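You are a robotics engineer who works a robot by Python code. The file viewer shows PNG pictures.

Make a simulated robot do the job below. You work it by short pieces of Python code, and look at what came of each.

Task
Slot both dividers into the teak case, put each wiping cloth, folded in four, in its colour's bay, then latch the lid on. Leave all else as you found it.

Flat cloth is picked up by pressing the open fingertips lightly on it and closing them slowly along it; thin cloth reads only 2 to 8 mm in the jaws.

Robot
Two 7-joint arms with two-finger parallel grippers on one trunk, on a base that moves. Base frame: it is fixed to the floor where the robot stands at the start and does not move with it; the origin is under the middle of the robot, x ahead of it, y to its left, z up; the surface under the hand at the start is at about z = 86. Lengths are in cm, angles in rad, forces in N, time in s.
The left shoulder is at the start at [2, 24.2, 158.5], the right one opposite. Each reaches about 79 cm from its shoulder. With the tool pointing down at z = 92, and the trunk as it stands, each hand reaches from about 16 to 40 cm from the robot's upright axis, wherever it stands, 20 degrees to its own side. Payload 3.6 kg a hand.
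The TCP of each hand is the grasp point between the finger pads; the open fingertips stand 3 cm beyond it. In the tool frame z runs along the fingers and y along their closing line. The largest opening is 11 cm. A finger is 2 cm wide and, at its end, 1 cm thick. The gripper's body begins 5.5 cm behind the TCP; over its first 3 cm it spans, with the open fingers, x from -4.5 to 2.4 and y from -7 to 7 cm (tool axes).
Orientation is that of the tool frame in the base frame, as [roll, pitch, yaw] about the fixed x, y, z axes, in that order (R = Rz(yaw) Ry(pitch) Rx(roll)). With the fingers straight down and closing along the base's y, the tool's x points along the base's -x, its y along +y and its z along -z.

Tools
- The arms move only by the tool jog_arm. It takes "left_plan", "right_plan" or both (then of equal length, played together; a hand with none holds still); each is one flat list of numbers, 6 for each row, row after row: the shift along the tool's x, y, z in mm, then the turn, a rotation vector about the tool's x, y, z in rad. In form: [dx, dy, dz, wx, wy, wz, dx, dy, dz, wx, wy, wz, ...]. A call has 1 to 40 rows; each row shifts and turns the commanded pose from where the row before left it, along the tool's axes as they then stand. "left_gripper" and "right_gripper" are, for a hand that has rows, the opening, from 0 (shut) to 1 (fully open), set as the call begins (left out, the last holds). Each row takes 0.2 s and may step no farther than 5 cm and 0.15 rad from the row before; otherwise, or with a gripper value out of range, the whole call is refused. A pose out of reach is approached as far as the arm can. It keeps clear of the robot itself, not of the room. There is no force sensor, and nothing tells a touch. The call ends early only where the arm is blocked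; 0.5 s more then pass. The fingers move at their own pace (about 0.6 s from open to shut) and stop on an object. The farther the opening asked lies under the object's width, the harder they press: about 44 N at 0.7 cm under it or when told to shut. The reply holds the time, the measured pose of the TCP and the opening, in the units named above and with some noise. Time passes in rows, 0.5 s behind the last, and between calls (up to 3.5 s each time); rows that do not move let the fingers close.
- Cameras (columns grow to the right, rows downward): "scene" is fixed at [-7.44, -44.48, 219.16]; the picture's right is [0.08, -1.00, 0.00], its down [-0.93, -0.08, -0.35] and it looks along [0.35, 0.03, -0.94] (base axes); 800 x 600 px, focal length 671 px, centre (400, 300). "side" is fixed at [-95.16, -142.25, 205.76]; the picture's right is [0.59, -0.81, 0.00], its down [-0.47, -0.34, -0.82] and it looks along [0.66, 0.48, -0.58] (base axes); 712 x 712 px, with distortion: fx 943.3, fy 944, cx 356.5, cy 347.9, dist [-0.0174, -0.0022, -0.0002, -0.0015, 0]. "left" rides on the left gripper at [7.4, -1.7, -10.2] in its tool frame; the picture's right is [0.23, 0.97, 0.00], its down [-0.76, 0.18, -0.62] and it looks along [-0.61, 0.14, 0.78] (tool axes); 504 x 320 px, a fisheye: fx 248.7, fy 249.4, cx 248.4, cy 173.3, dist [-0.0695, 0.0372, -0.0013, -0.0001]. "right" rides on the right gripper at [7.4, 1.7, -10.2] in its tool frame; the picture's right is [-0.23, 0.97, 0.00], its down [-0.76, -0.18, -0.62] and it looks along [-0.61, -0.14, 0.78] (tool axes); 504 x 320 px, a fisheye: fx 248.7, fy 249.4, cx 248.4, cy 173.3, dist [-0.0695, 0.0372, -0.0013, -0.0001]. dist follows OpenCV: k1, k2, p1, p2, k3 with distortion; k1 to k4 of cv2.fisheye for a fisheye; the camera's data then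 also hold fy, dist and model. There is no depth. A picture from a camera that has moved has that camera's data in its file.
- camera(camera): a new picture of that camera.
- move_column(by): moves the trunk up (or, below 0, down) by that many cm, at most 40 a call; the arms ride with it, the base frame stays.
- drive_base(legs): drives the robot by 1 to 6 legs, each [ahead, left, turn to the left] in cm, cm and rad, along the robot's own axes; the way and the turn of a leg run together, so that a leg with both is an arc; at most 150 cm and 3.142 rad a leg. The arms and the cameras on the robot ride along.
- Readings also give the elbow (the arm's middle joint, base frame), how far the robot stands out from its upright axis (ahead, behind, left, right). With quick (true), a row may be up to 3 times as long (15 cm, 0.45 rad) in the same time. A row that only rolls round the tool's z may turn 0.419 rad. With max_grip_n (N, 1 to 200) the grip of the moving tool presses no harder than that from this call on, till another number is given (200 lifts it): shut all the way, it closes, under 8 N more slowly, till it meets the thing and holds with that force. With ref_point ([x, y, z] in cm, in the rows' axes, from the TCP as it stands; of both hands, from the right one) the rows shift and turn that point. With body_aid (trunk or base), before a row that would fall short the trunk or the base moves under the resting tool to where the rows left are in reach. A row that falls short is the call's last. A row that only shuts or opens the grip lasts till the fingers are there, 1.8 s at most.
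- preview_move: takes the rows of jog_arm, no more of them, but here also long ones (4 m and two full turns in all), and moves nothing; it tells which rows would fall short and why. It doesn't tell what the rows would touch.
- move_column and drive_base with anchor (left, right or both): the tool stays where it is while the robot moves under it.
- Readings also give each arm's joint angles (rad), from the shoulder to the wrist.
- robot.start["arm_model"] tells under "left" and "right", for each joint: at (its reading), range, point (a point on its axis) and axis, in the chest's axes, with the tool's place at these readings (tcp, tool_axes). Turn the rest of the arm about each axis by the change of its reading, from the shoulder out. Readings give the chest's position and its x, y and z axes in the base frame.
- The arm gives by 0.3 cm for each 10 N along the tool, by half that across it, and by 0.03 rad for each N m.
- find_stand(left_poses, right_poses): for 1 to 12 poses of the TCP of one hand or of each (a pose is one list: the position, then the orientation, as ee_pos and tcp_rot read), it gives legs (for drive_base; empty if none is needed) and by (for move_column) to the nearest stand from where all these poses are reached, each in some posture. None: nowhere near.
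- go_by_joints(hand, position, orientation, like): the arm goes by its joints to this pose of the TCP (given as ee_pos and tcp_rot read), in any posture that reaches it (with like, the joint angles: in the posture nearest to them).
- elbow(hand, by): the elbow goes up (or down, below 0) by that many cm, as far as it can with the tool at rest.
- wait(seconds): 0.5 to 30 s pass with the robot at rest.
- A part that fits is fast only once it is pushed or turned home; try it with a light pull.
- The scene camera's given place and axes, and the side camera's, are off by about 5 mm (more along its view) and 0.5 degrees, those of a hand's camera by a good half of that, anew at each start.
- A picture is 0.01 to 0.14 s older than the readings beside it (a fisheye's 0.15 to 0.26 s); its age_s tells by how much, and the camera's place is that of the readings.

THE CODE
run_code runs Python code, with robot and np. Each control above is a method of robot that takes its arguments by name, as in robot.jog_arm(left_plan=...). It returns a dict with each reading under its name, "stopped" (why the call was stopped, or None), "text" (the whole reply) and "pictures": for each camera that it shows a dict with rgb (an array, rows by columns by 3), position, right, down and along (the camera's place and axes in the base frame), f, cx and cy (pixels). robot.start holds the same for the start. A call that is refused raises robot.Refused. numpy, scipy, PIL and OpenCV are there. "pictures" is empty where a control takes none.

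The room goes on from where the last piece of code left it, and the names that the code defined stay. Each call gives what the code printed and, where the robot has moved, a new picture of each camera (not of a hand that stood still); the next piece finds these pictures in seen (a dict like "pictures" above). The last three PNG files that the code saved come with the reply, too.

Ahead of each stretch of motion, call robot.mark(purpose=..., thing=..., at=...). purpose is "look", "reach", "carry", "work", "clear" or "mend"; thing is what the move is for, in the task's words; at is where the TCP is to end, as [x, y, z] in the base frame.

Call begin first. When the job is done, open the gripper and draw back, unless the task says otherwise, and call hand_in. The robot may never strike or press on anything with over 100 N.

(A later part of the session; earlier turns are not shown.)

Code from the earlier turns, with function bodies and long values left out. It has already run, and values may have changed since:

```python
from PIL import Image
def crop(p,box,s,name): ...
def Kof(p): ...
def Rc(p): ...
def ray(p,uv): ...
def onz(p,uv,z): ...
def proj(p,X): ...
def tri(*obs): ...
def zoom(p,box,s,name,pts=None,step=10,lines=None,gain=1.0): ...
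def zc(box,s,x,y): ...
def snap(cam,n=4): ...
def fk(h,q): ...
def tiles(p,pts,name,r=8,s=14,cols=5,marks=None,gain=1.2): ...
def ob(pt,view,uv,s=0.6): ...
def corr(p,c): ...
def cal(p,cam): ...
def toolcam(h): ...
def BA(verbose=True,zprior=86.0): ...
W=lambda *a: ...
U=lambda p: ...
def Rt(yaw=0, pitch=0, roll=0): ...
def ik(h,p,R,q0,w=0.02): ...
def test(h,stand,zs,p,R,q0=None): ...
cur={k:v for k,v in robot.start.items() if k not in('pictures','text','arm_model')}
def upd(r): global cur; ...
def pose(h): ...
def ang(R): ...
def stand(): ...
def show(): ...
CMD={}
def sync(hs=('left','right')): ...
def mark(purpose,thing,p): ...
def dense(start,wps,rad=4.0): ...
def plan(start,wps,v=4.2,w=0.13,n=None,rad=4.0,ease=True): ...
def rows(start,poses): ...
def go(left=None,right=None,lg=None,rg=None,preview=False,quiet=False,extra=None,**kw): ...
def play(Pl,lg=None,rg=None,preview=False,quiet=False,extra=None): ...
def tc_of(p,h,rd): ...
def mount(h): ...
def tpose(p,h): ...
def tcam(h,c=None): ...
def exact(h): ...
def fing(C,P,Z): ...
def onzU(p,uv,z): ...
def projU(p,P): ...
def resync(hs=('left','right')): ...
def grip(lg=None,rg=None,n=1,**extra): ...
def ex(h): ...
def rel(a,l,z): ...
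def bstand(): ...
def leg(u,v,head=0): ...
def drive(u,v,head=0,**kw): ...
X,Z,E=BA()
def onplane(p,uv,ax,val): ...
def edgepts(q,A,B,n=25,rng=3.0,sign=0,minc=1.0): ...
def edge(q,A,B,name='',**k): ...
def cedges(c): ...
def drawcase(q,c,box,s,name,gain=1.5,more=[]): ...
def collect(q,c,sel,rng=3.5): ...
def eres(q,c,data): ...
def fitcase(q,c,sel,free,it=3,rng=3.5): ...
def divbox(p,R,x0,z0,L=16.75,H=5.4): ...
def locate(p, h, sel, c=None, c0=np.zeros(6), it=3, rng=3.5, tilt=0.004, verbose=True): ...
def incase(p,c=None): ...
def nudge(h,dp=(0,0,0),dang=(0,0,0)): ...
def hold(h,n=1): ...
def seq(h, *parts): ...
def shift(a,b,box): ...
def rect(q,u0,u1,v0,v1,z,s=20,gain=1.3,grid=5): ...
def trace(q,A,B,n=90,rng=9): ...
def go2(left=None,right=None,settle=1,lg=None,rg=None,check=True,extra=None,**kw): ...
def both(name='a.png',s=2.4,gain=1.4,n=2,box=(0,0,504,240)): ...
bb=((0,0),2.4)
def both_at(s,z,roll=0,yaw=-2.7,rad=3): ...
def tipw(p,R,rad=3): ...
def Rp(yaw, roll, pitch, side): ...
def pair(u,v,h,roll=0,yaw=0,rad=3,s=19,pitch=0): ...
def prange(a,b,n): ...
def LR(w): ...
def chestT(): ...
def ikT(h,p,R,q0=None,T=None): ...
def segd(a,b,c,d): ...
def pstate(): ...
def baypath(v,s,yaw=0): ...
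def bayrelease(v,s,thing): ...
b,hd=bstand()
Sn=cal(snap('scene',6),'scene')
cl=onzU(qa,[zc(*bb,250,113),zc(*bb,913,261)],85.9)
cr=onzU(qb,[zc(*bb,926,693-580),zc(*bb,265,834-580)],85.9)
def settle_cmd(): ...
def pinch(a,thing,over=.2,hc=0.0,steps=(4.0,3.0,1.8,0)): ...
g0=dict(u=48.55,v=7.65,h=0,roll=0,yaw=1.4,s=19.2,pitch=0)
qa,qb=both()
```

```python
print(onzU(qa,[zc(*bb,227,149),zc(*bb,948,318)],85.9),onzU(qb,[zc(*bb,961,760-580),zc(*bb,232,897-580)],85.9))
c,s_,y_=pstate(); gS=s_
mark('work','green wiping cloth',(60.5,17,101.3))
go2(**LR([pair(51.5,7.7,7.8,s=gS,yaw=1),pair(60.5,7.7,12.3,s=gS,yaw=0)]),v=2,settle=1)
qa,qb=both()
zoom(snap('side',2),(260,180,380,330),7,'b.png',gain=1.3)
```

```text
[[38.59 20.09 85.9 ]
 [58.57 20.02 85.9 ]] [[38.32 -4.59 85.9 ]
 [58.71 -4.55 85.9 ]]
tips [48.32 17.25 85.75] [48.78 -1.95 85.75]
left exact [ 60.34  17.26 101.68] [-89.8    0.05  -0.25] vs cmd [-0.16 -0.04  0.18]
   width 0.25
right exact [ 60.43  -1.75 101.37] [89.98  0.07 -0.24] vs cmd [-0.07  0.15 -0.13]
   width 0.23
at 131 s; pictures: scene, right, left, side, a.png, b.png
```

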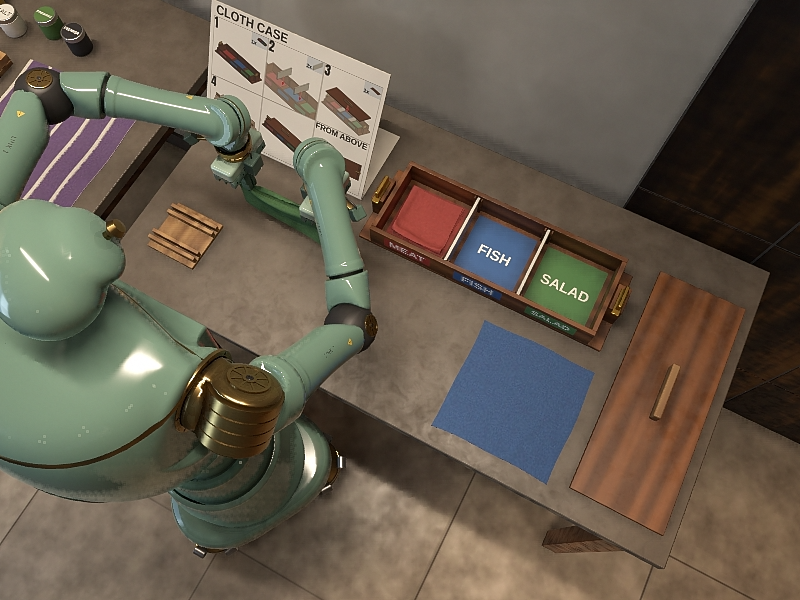

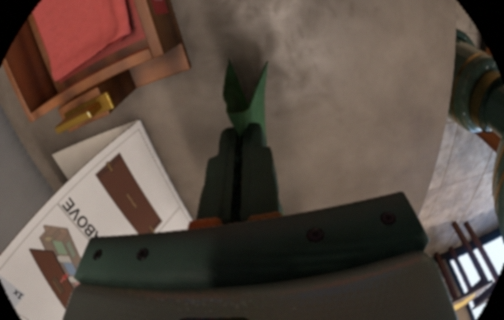

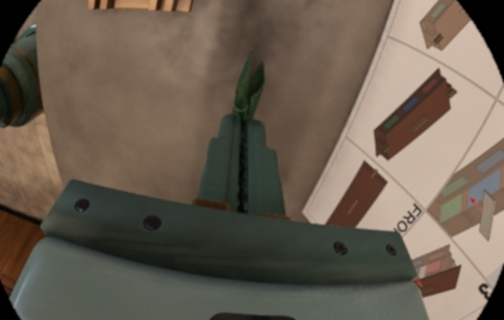

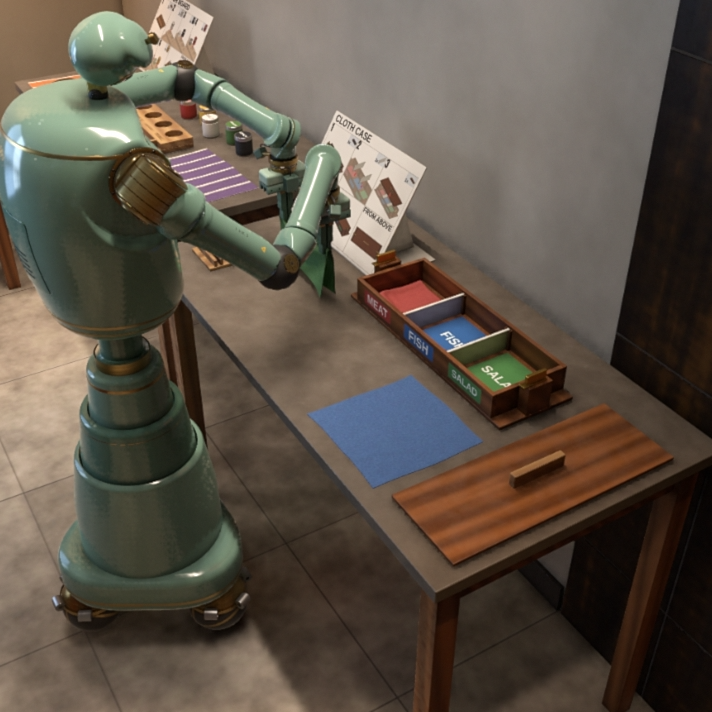

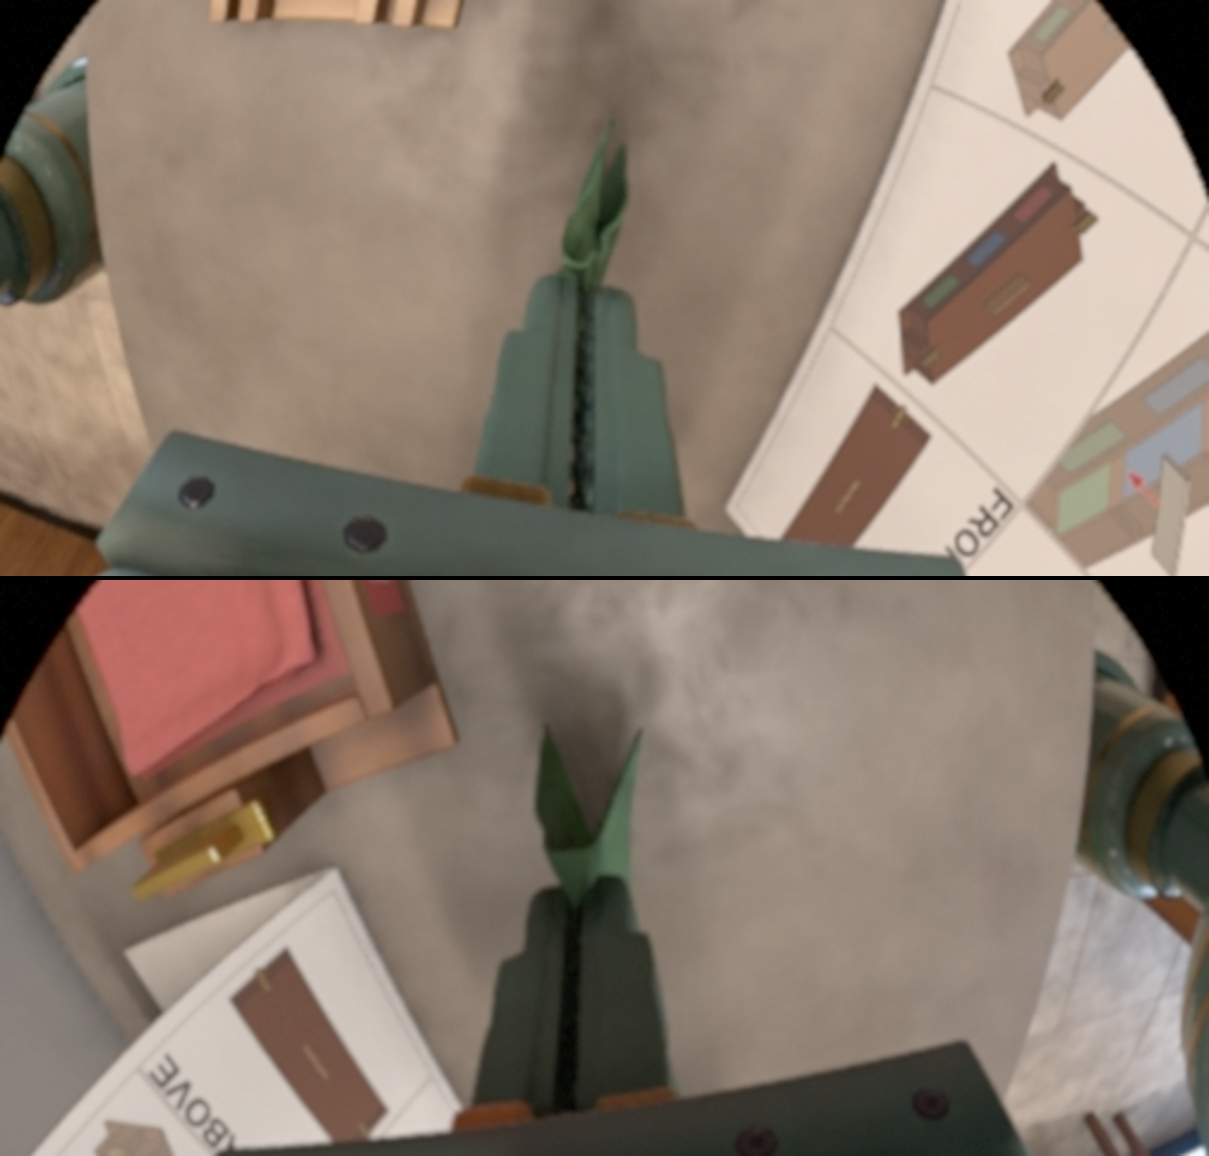

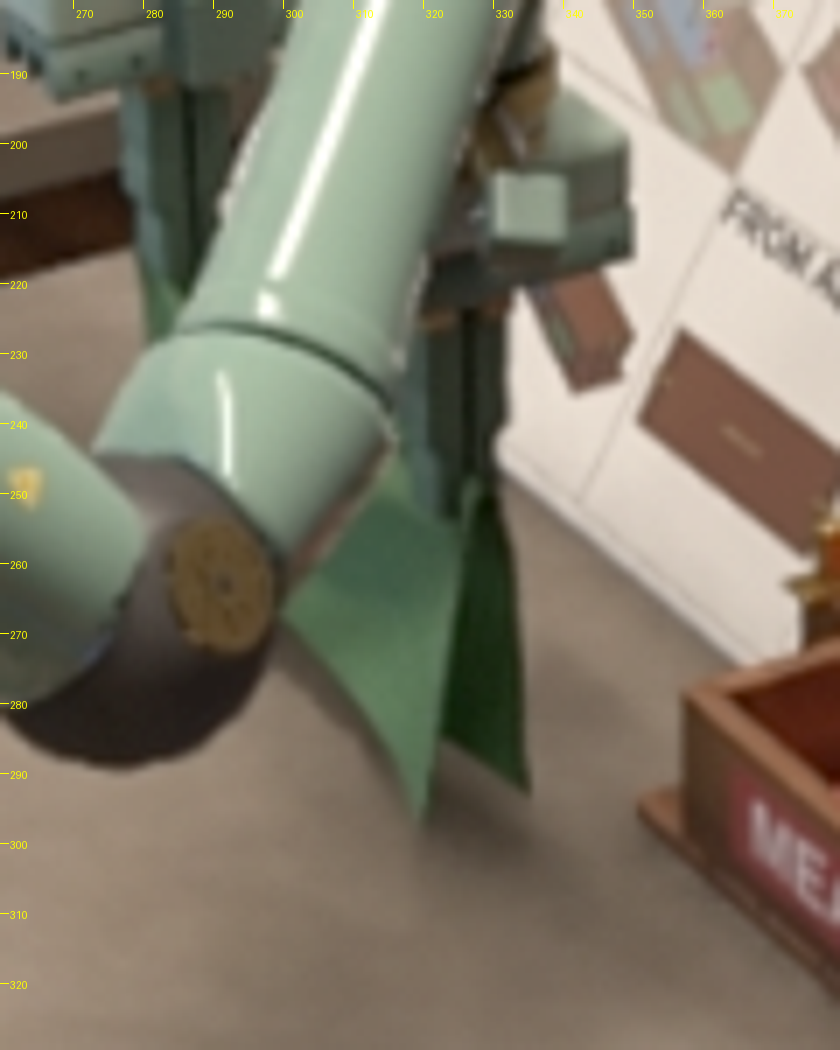

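```python
Dn=cal(snap('side',3),'side'); Sn=cal(snap('scene',4),'scene'); sb=((260,180),7)
print('near R',U(tri((qb,zc(*bb,642,728-580)),(Dn,zc(*sb,424,822)))[0]),'far R',U(tri((qb,zc(*bb,546,722-580)),(Dn,zc(*sb,530,797)))[0]))
print(onzU(qa,[zc(*bb,612,118),zc(*bb,624,143)],87.8))
zoom(Sn,(225,165,345,255),10,'a.png',gain=1.5,lines=[projU(Sn,[(u,-5,88),(u,21,88)]) for u in(56,58,60.5)])
show()
```

```text
near R [57.89 -3.77 87.87] far R [61.41 -4.91 88.31]
[[60.75 20.5  87.8 ]
 [61.47 19.58 87.8 ]]
left [ 60.46  17.25 101.66] [-89.98  -0.    -0.32] w 0.25 q [ 1.56  0.4  -1.79  1.56  1.97 -1.57  0.07] elb [ 46.66  41.95 127.92]
right [ 60.48  -1.79 101.35] [90.    0.06 -0.26] w 0.23 q [ 0.8   0.14 -0.65  1.57  2.44  2.86  1.03] elb [ 39.67 -18.66 108.86]
chest [ 15.14   8.24 130.61] head 0.18 t 130.6
at 132 s; pictures: a.png
```

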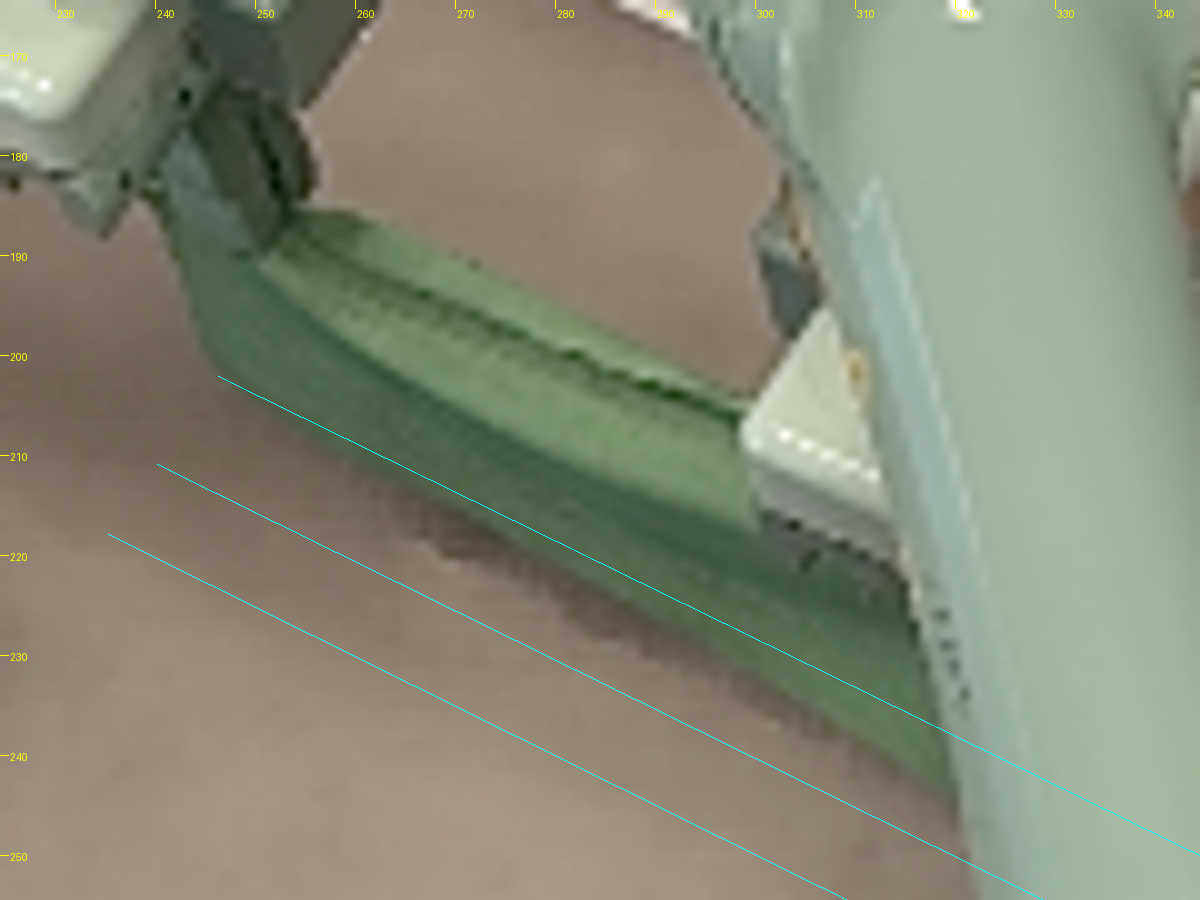

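```python
w=[pair(60.1,7.7,10.1,roll=4,s=gS,rad=1),pair(56,7.7,8.6,roll=13,s=gS,rad=2),pair(47.0,7.7,1.3,roll=32,s=gS)]
w2=[pair(44.4,7.7,2.2,roll=22,s=gS,rad=1.5),pair(46,7.7,7,roll=6,s=gS)]
go(**LR(w+w2),preview=True,v=1.4,w=.07)
mark('work','green wiping cloth',w[-1][0][0])
go2(**LR(w),v=1.4,w=.07,settle=1)
qa,qb=both()
zoom(snap('scene',3),(195,190,355,320),7,'b.png',gain=1.4)
```

```text
22 rows: every row is in reach
left exact [45.28 17.28 89.98] [-90.28   0.06 -32.11] vs cmd [-0.02 -0.02 -0.04]
   width 0.22
right exact [45.24 -1.76 90.04] [90.12  0.26 32.17] vs cmd [-0.07  0.14  0.03]
   width 0.23
at 136 s; pictures: scene, right, left, side, a.png, b.png
```

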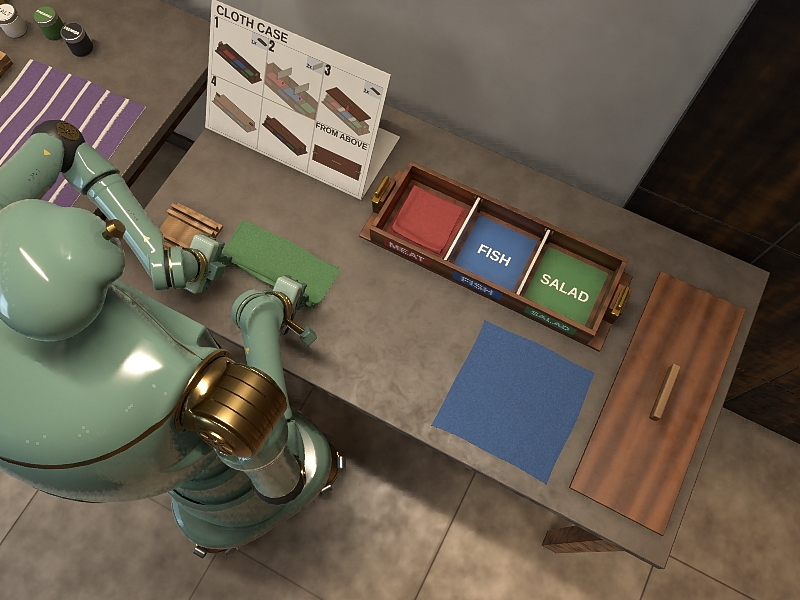

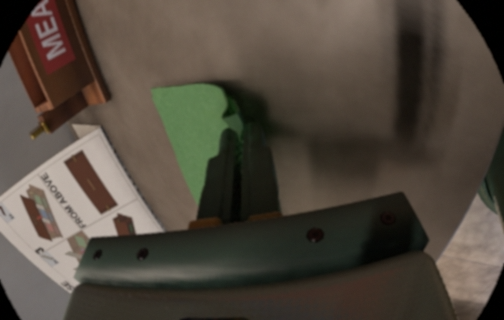

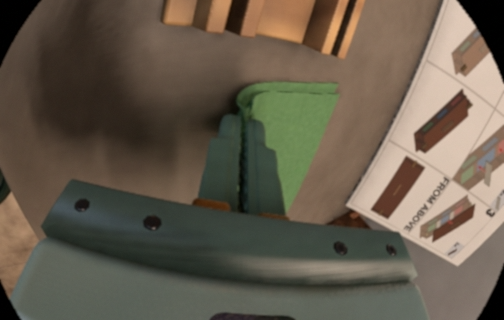

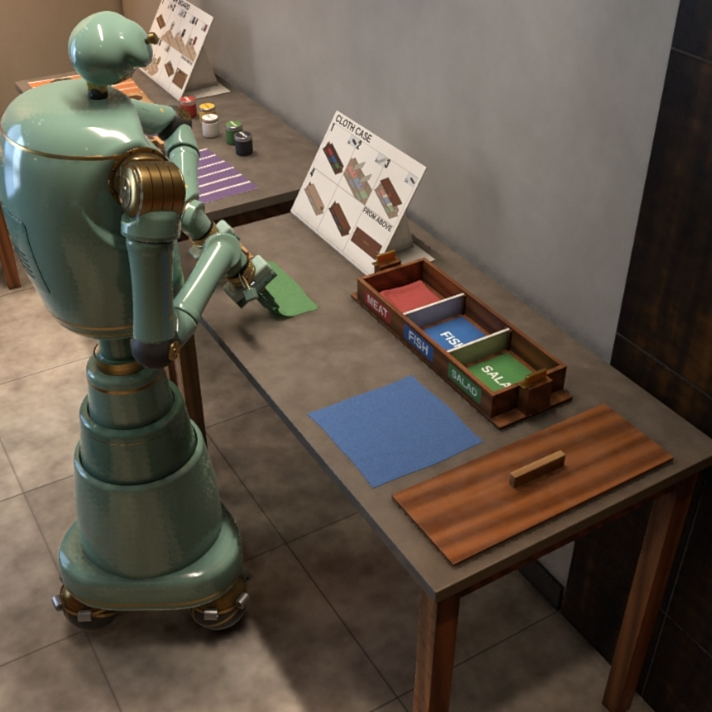

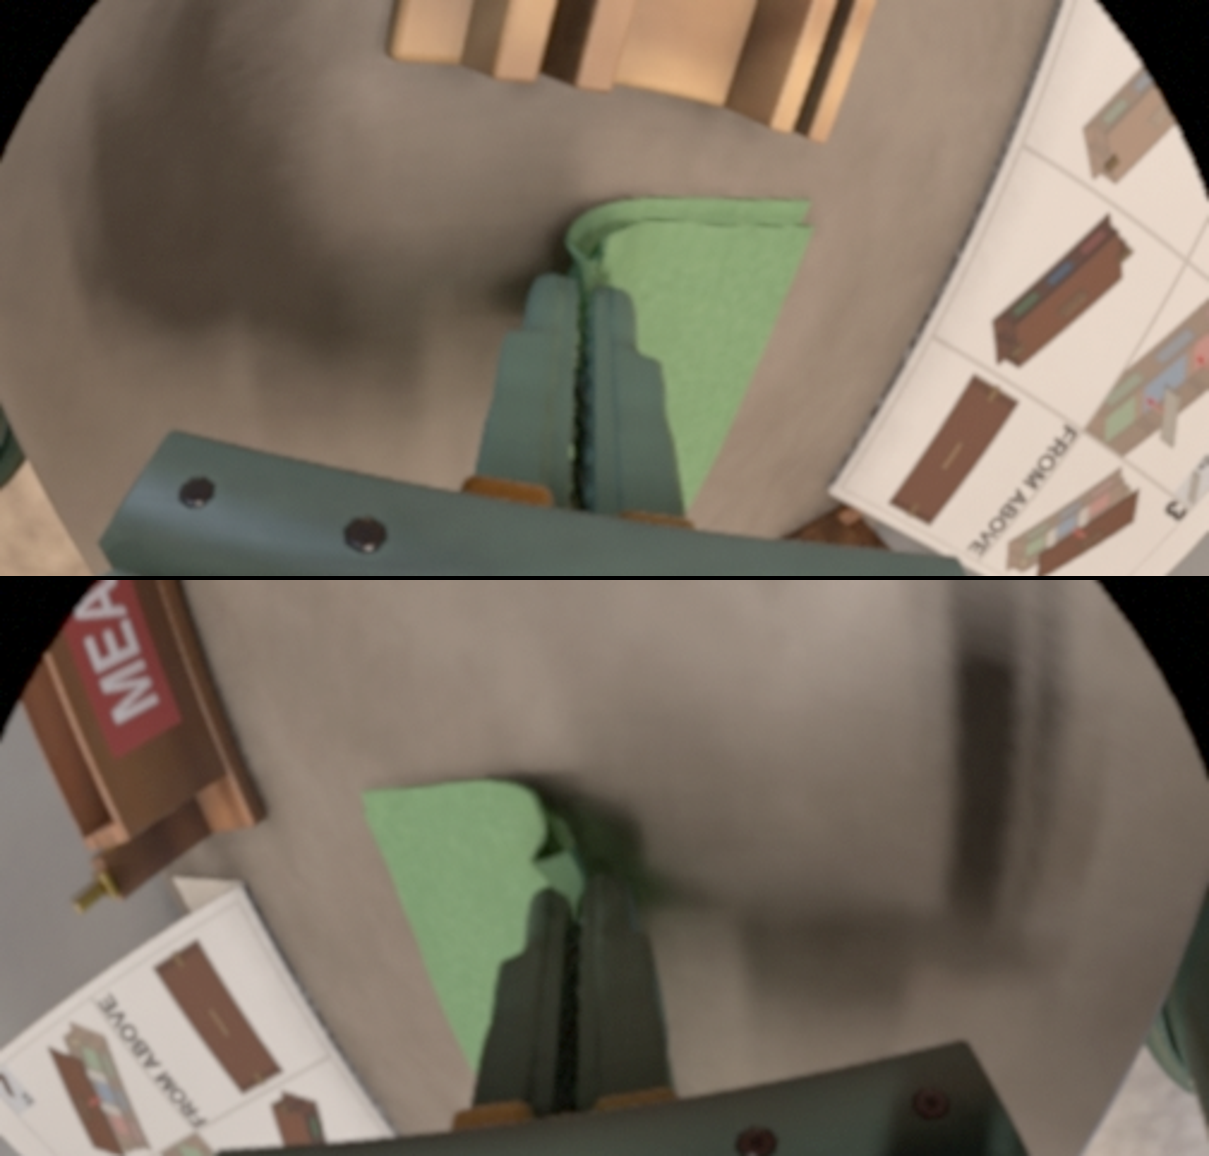

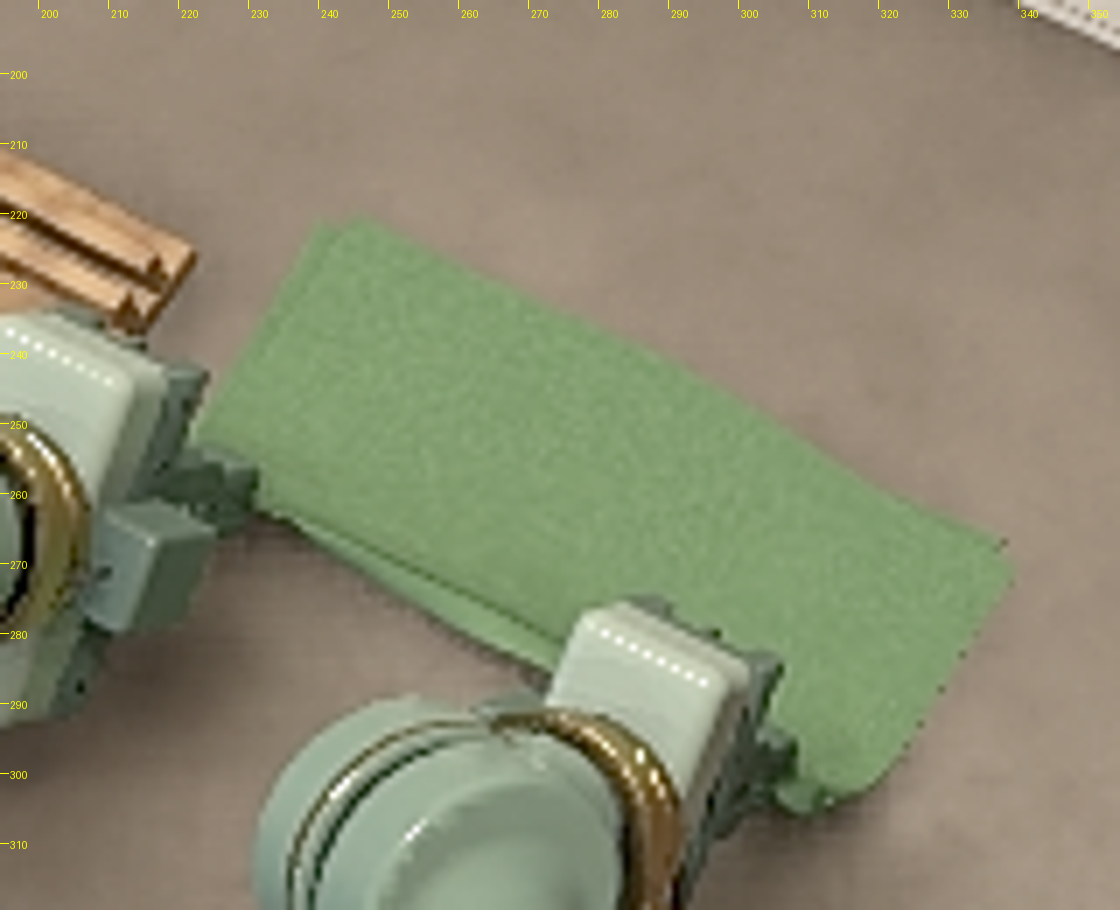

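```python
mark('clear','green wiping cloth',w2[-1][0][0])
play({h:hold(h) for h in('left','right')},lg=1.6,rg=1.6,quiet=True)
go2(**LR(w2),v=2,w=.1,settle=1)
qa,qb=both()
Sn=cal(snap('scene'),'scene'); rect(Sn,40,64,-10,26,86.2,s=30).save('b.png')
im=Image.new('RGB',(1200,720)); im.paste(rect(qa,40,64,7,27,86.1,s=30),(0,0)); im.paste(rect(qb,40,64,-12,8,86.1,s=30),(600,0)); im.save('c.png')
```

```text
left exact [45.61 17.31 96.34] [-90.28  -0.12  -6.21] vs cmd [-0.06  0.01  0.15]
   width 1.63
right exact [45.6  -1.86 96.14] [90.06  0.19  6.01] vs cmd [-0.06  0.04 -0.05]
   width 1.63
at 143 s; pictures: scene, right, left, side, a.png, b.png, c.png
```

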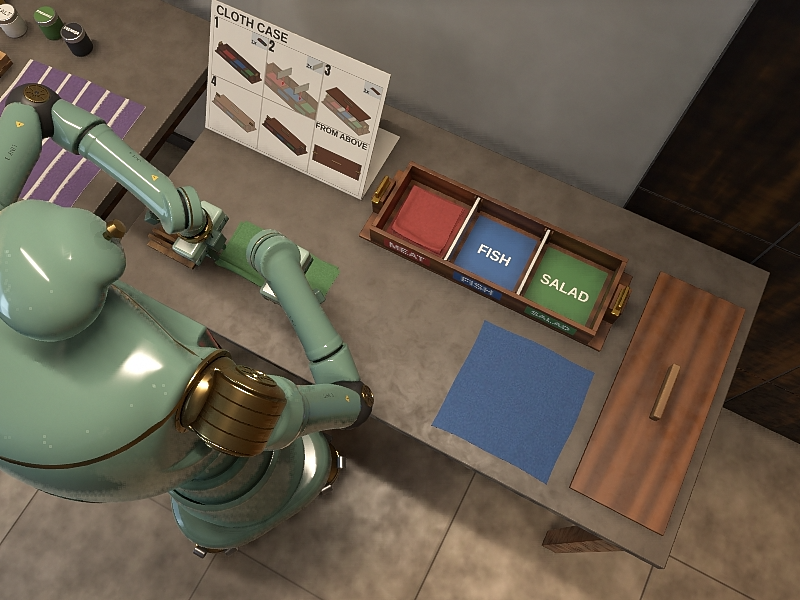

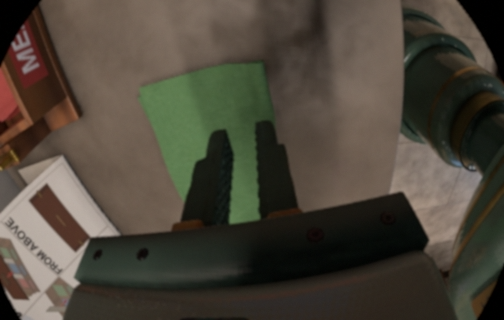

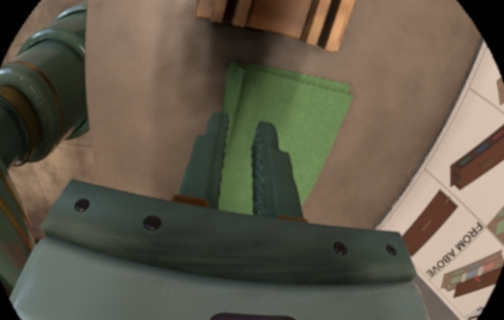

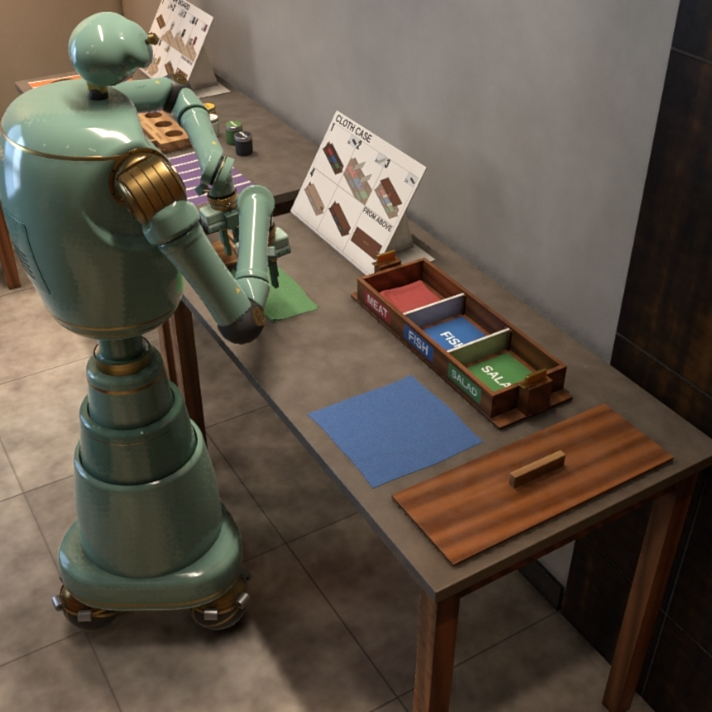

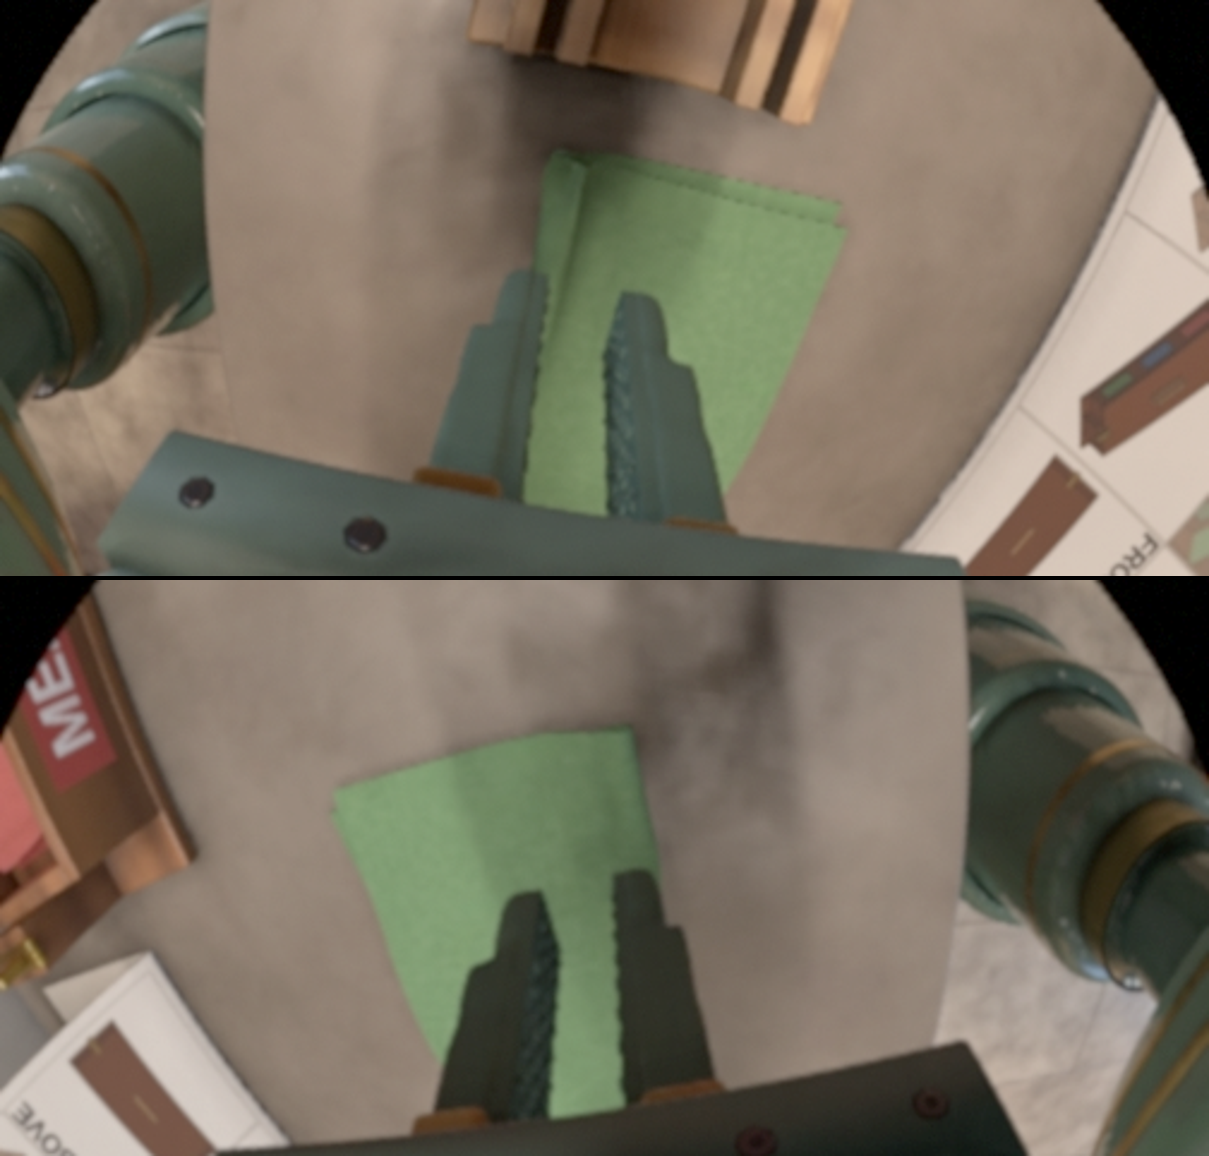

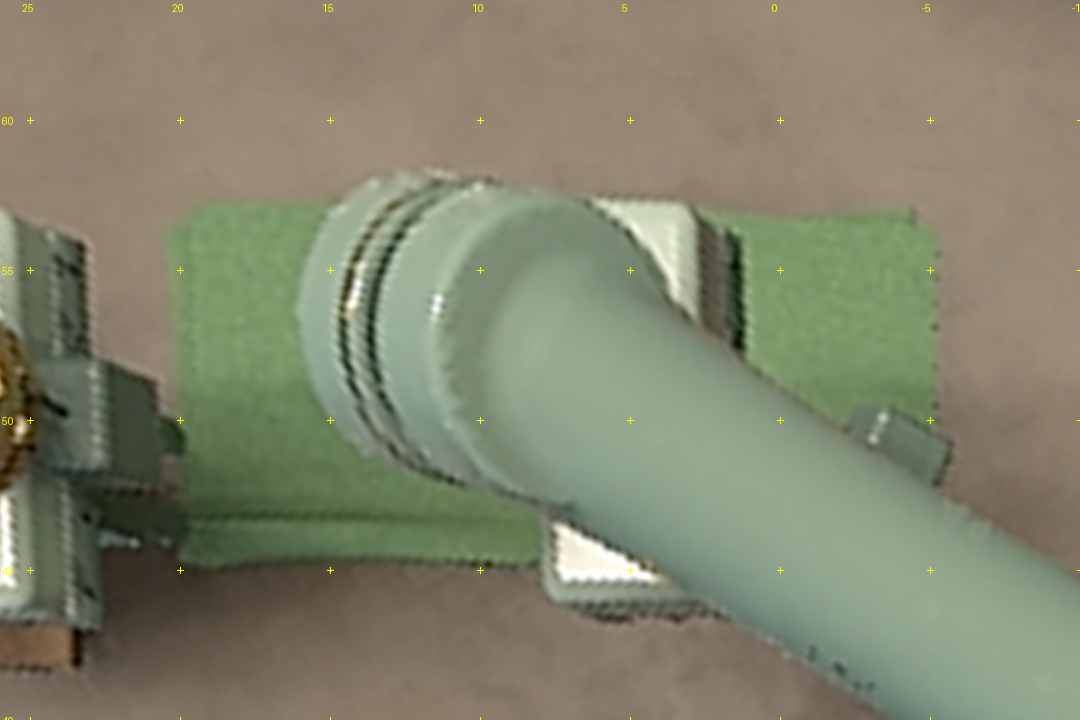

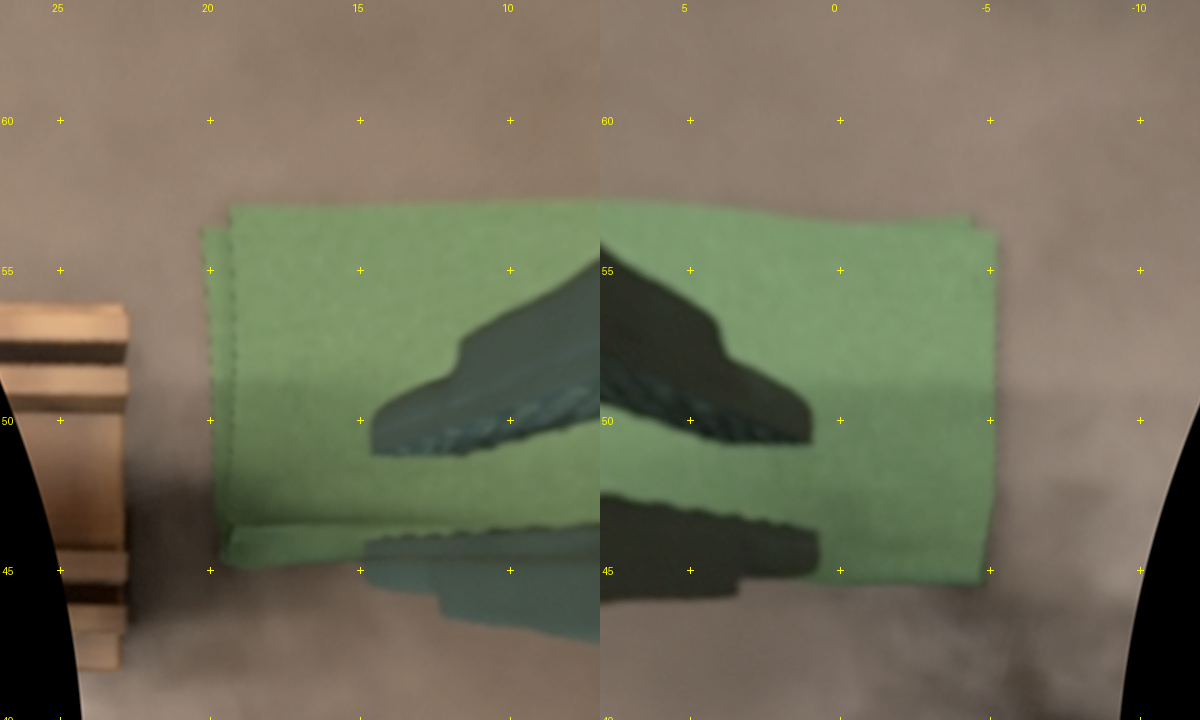

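```python
a0=dict(u=46,v=7.7,h=7,roll=6,yaw=0,s=gS,pitch=0)
a1=dict(u=51.2,v=7.4,h=.95,roll=0,yaw=89.3,s=8,pitch=8)
a2={**a1,'h':.05}; a3={**a1,'h':12.3}; a4={**a1,'h':18.3,'yaw':0,'u':61,'roll':25}
go(**LR(prange(a0,a1,6)+[pair(**a2,rad=0),pair(**a3)]+prange(a3,a4,6)),preview=True)
mark('reach','green wiping cloth',pair(**a2)[0][0])
am={**a1,'h':2.2,'yaw':82,'s':8.5,'pitch':7.5}
go2(**LR(prange(a0,am,5)+[pair(**a1)]),lg=5,rg=5,settle=2); show()
qa,qb=both()
```

```text
29 rows: every row is in reach
left exact [46.62  7.48 90.27] [-0.79  8.12 -0.21] vs cmd [-0.14  0.02  0.15]
   width 5.04
right exact [55.75  7.48 90.16] [179.51   8.04  -0.04] vs cmd [0.1  0.13 0.04]
   width 5.01
left [46.51  7.54 90.33] [-0.82  8.19 -0.09] w 5.04 q [ 1.25  0.17 -1.89  1.78  1.43 -1.58  2.22] elb [ 45.62  35.17 117.95]
right [55.81  7.48 90.08] [179.5    8.08   0.03] w 5.01 q [ 0.62 -0.13 -0.65  1.25  2.56  2.41 -0.21] elb [ 35.21  -9.82 105.67]
chest [ 15.17   8.25 130.68] head 0.18 t 146.7
at 147 s; pictures: scene, right, left, side, a.png
```

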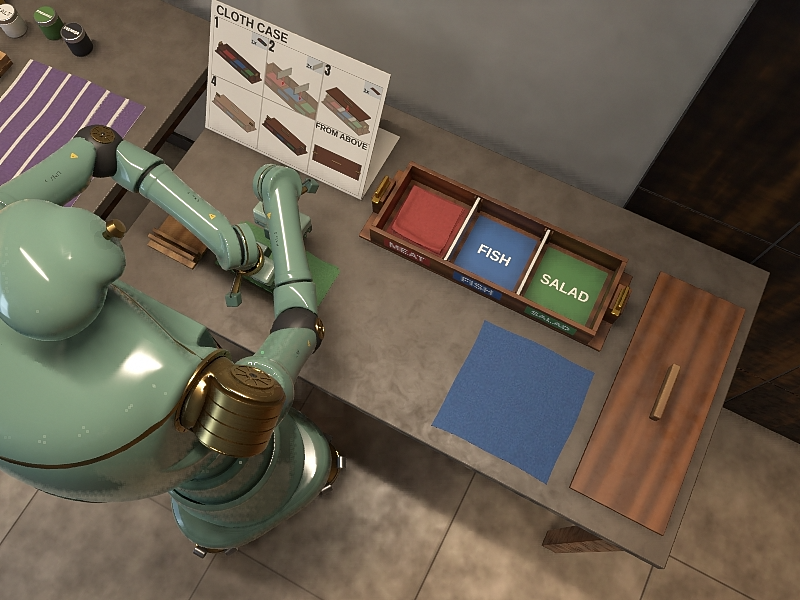

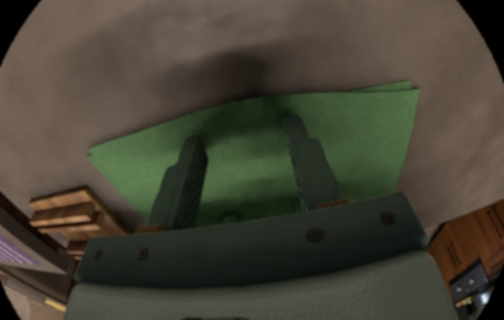

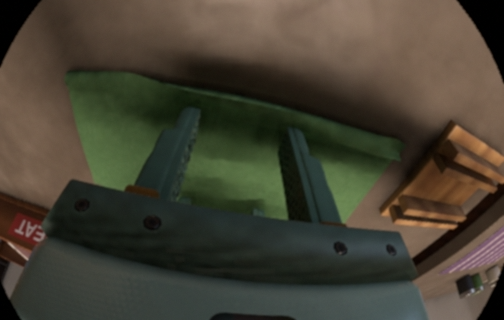

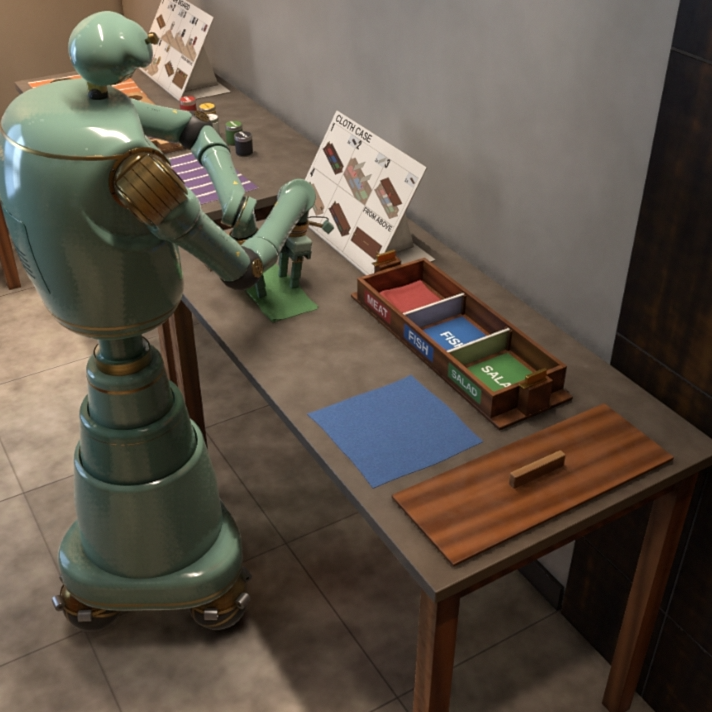

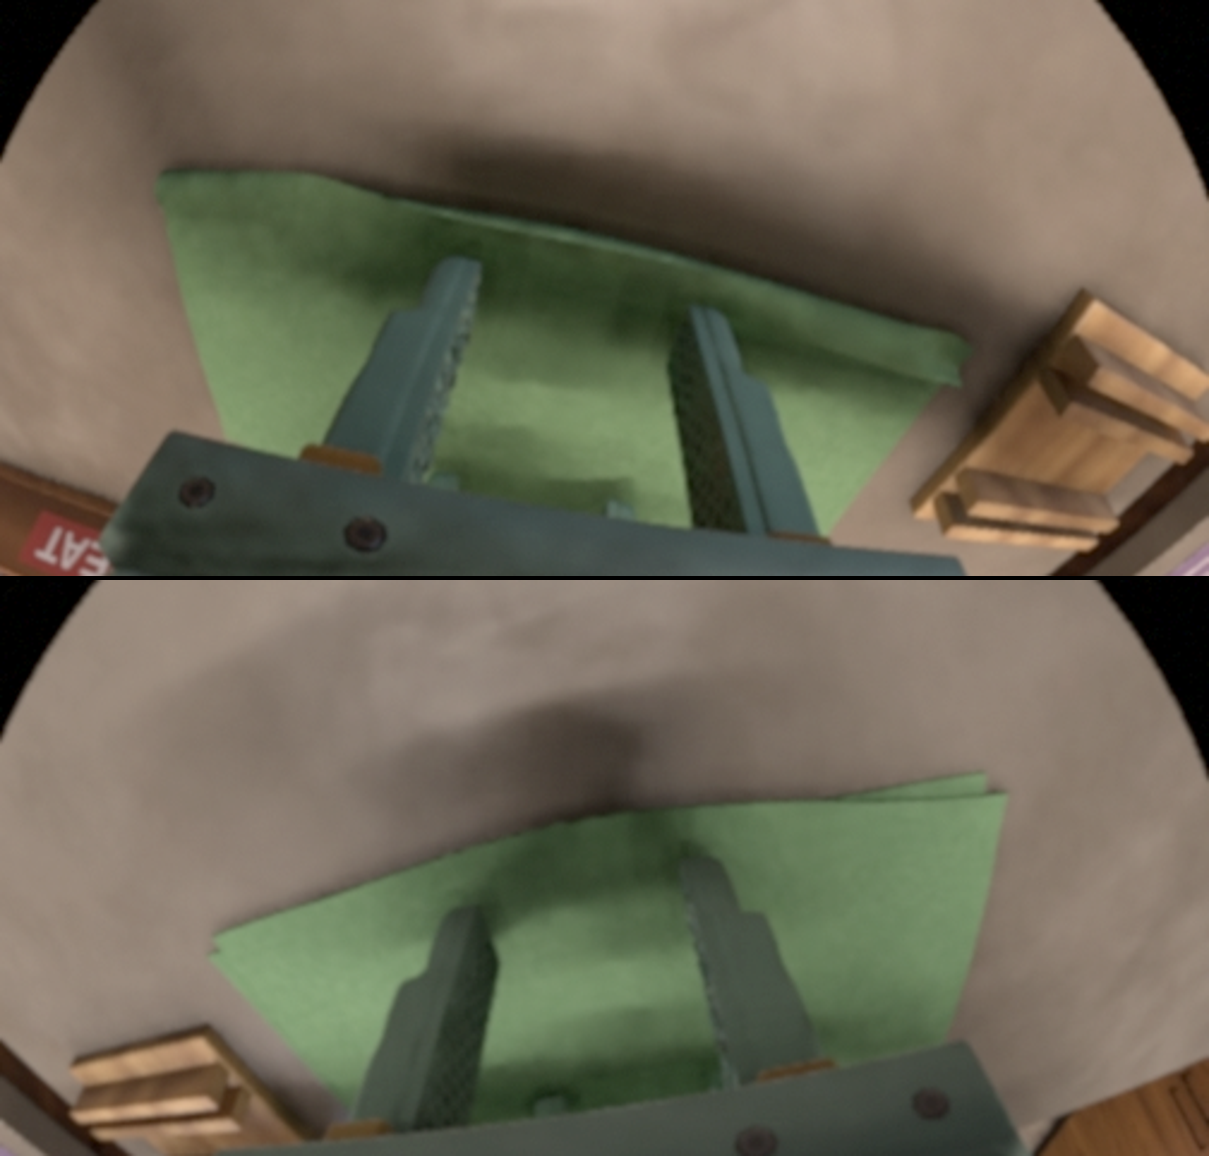

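```python
settle_cmd()
mark('work','green wiping cloth',pair(**a2)[0][0])
go2(**LR([pair(**a2)]),n=2,settle=0,check=False)
for w_ in(4.0,3.0,1.8,0): play({h:hold(h) for h in('left','right')},lg=w_,rg=w_,quiet=True)
ex('left');ex('right'); print(cur['left_width'],cur['right_width'],cur['clock'])
qa,qb=both()
```

```text
left exact [46.87  7.56 89.29] [-0.7   8.48  0.28] vs cmd [0.11 0.11 0.07]
   width 5.04
right exact [55.6   7.3  89.45] [179.52   8.03  -0.01] vs cmd [-0.04 -0.05  0.23]
   width 5.01
left exact [46.81  7.55 89.33] [-0.79  8.24  0.26] vs cmd [0.05 0.1  0.11]
right exact [55.66  7.33 89.44] [179.1    7.94   0.09] vs cmd [ 0.02 -0.02  0.22]
0.73 0.81 164.1
at 164 s; pictures: scene, right, left, side, a.png
```

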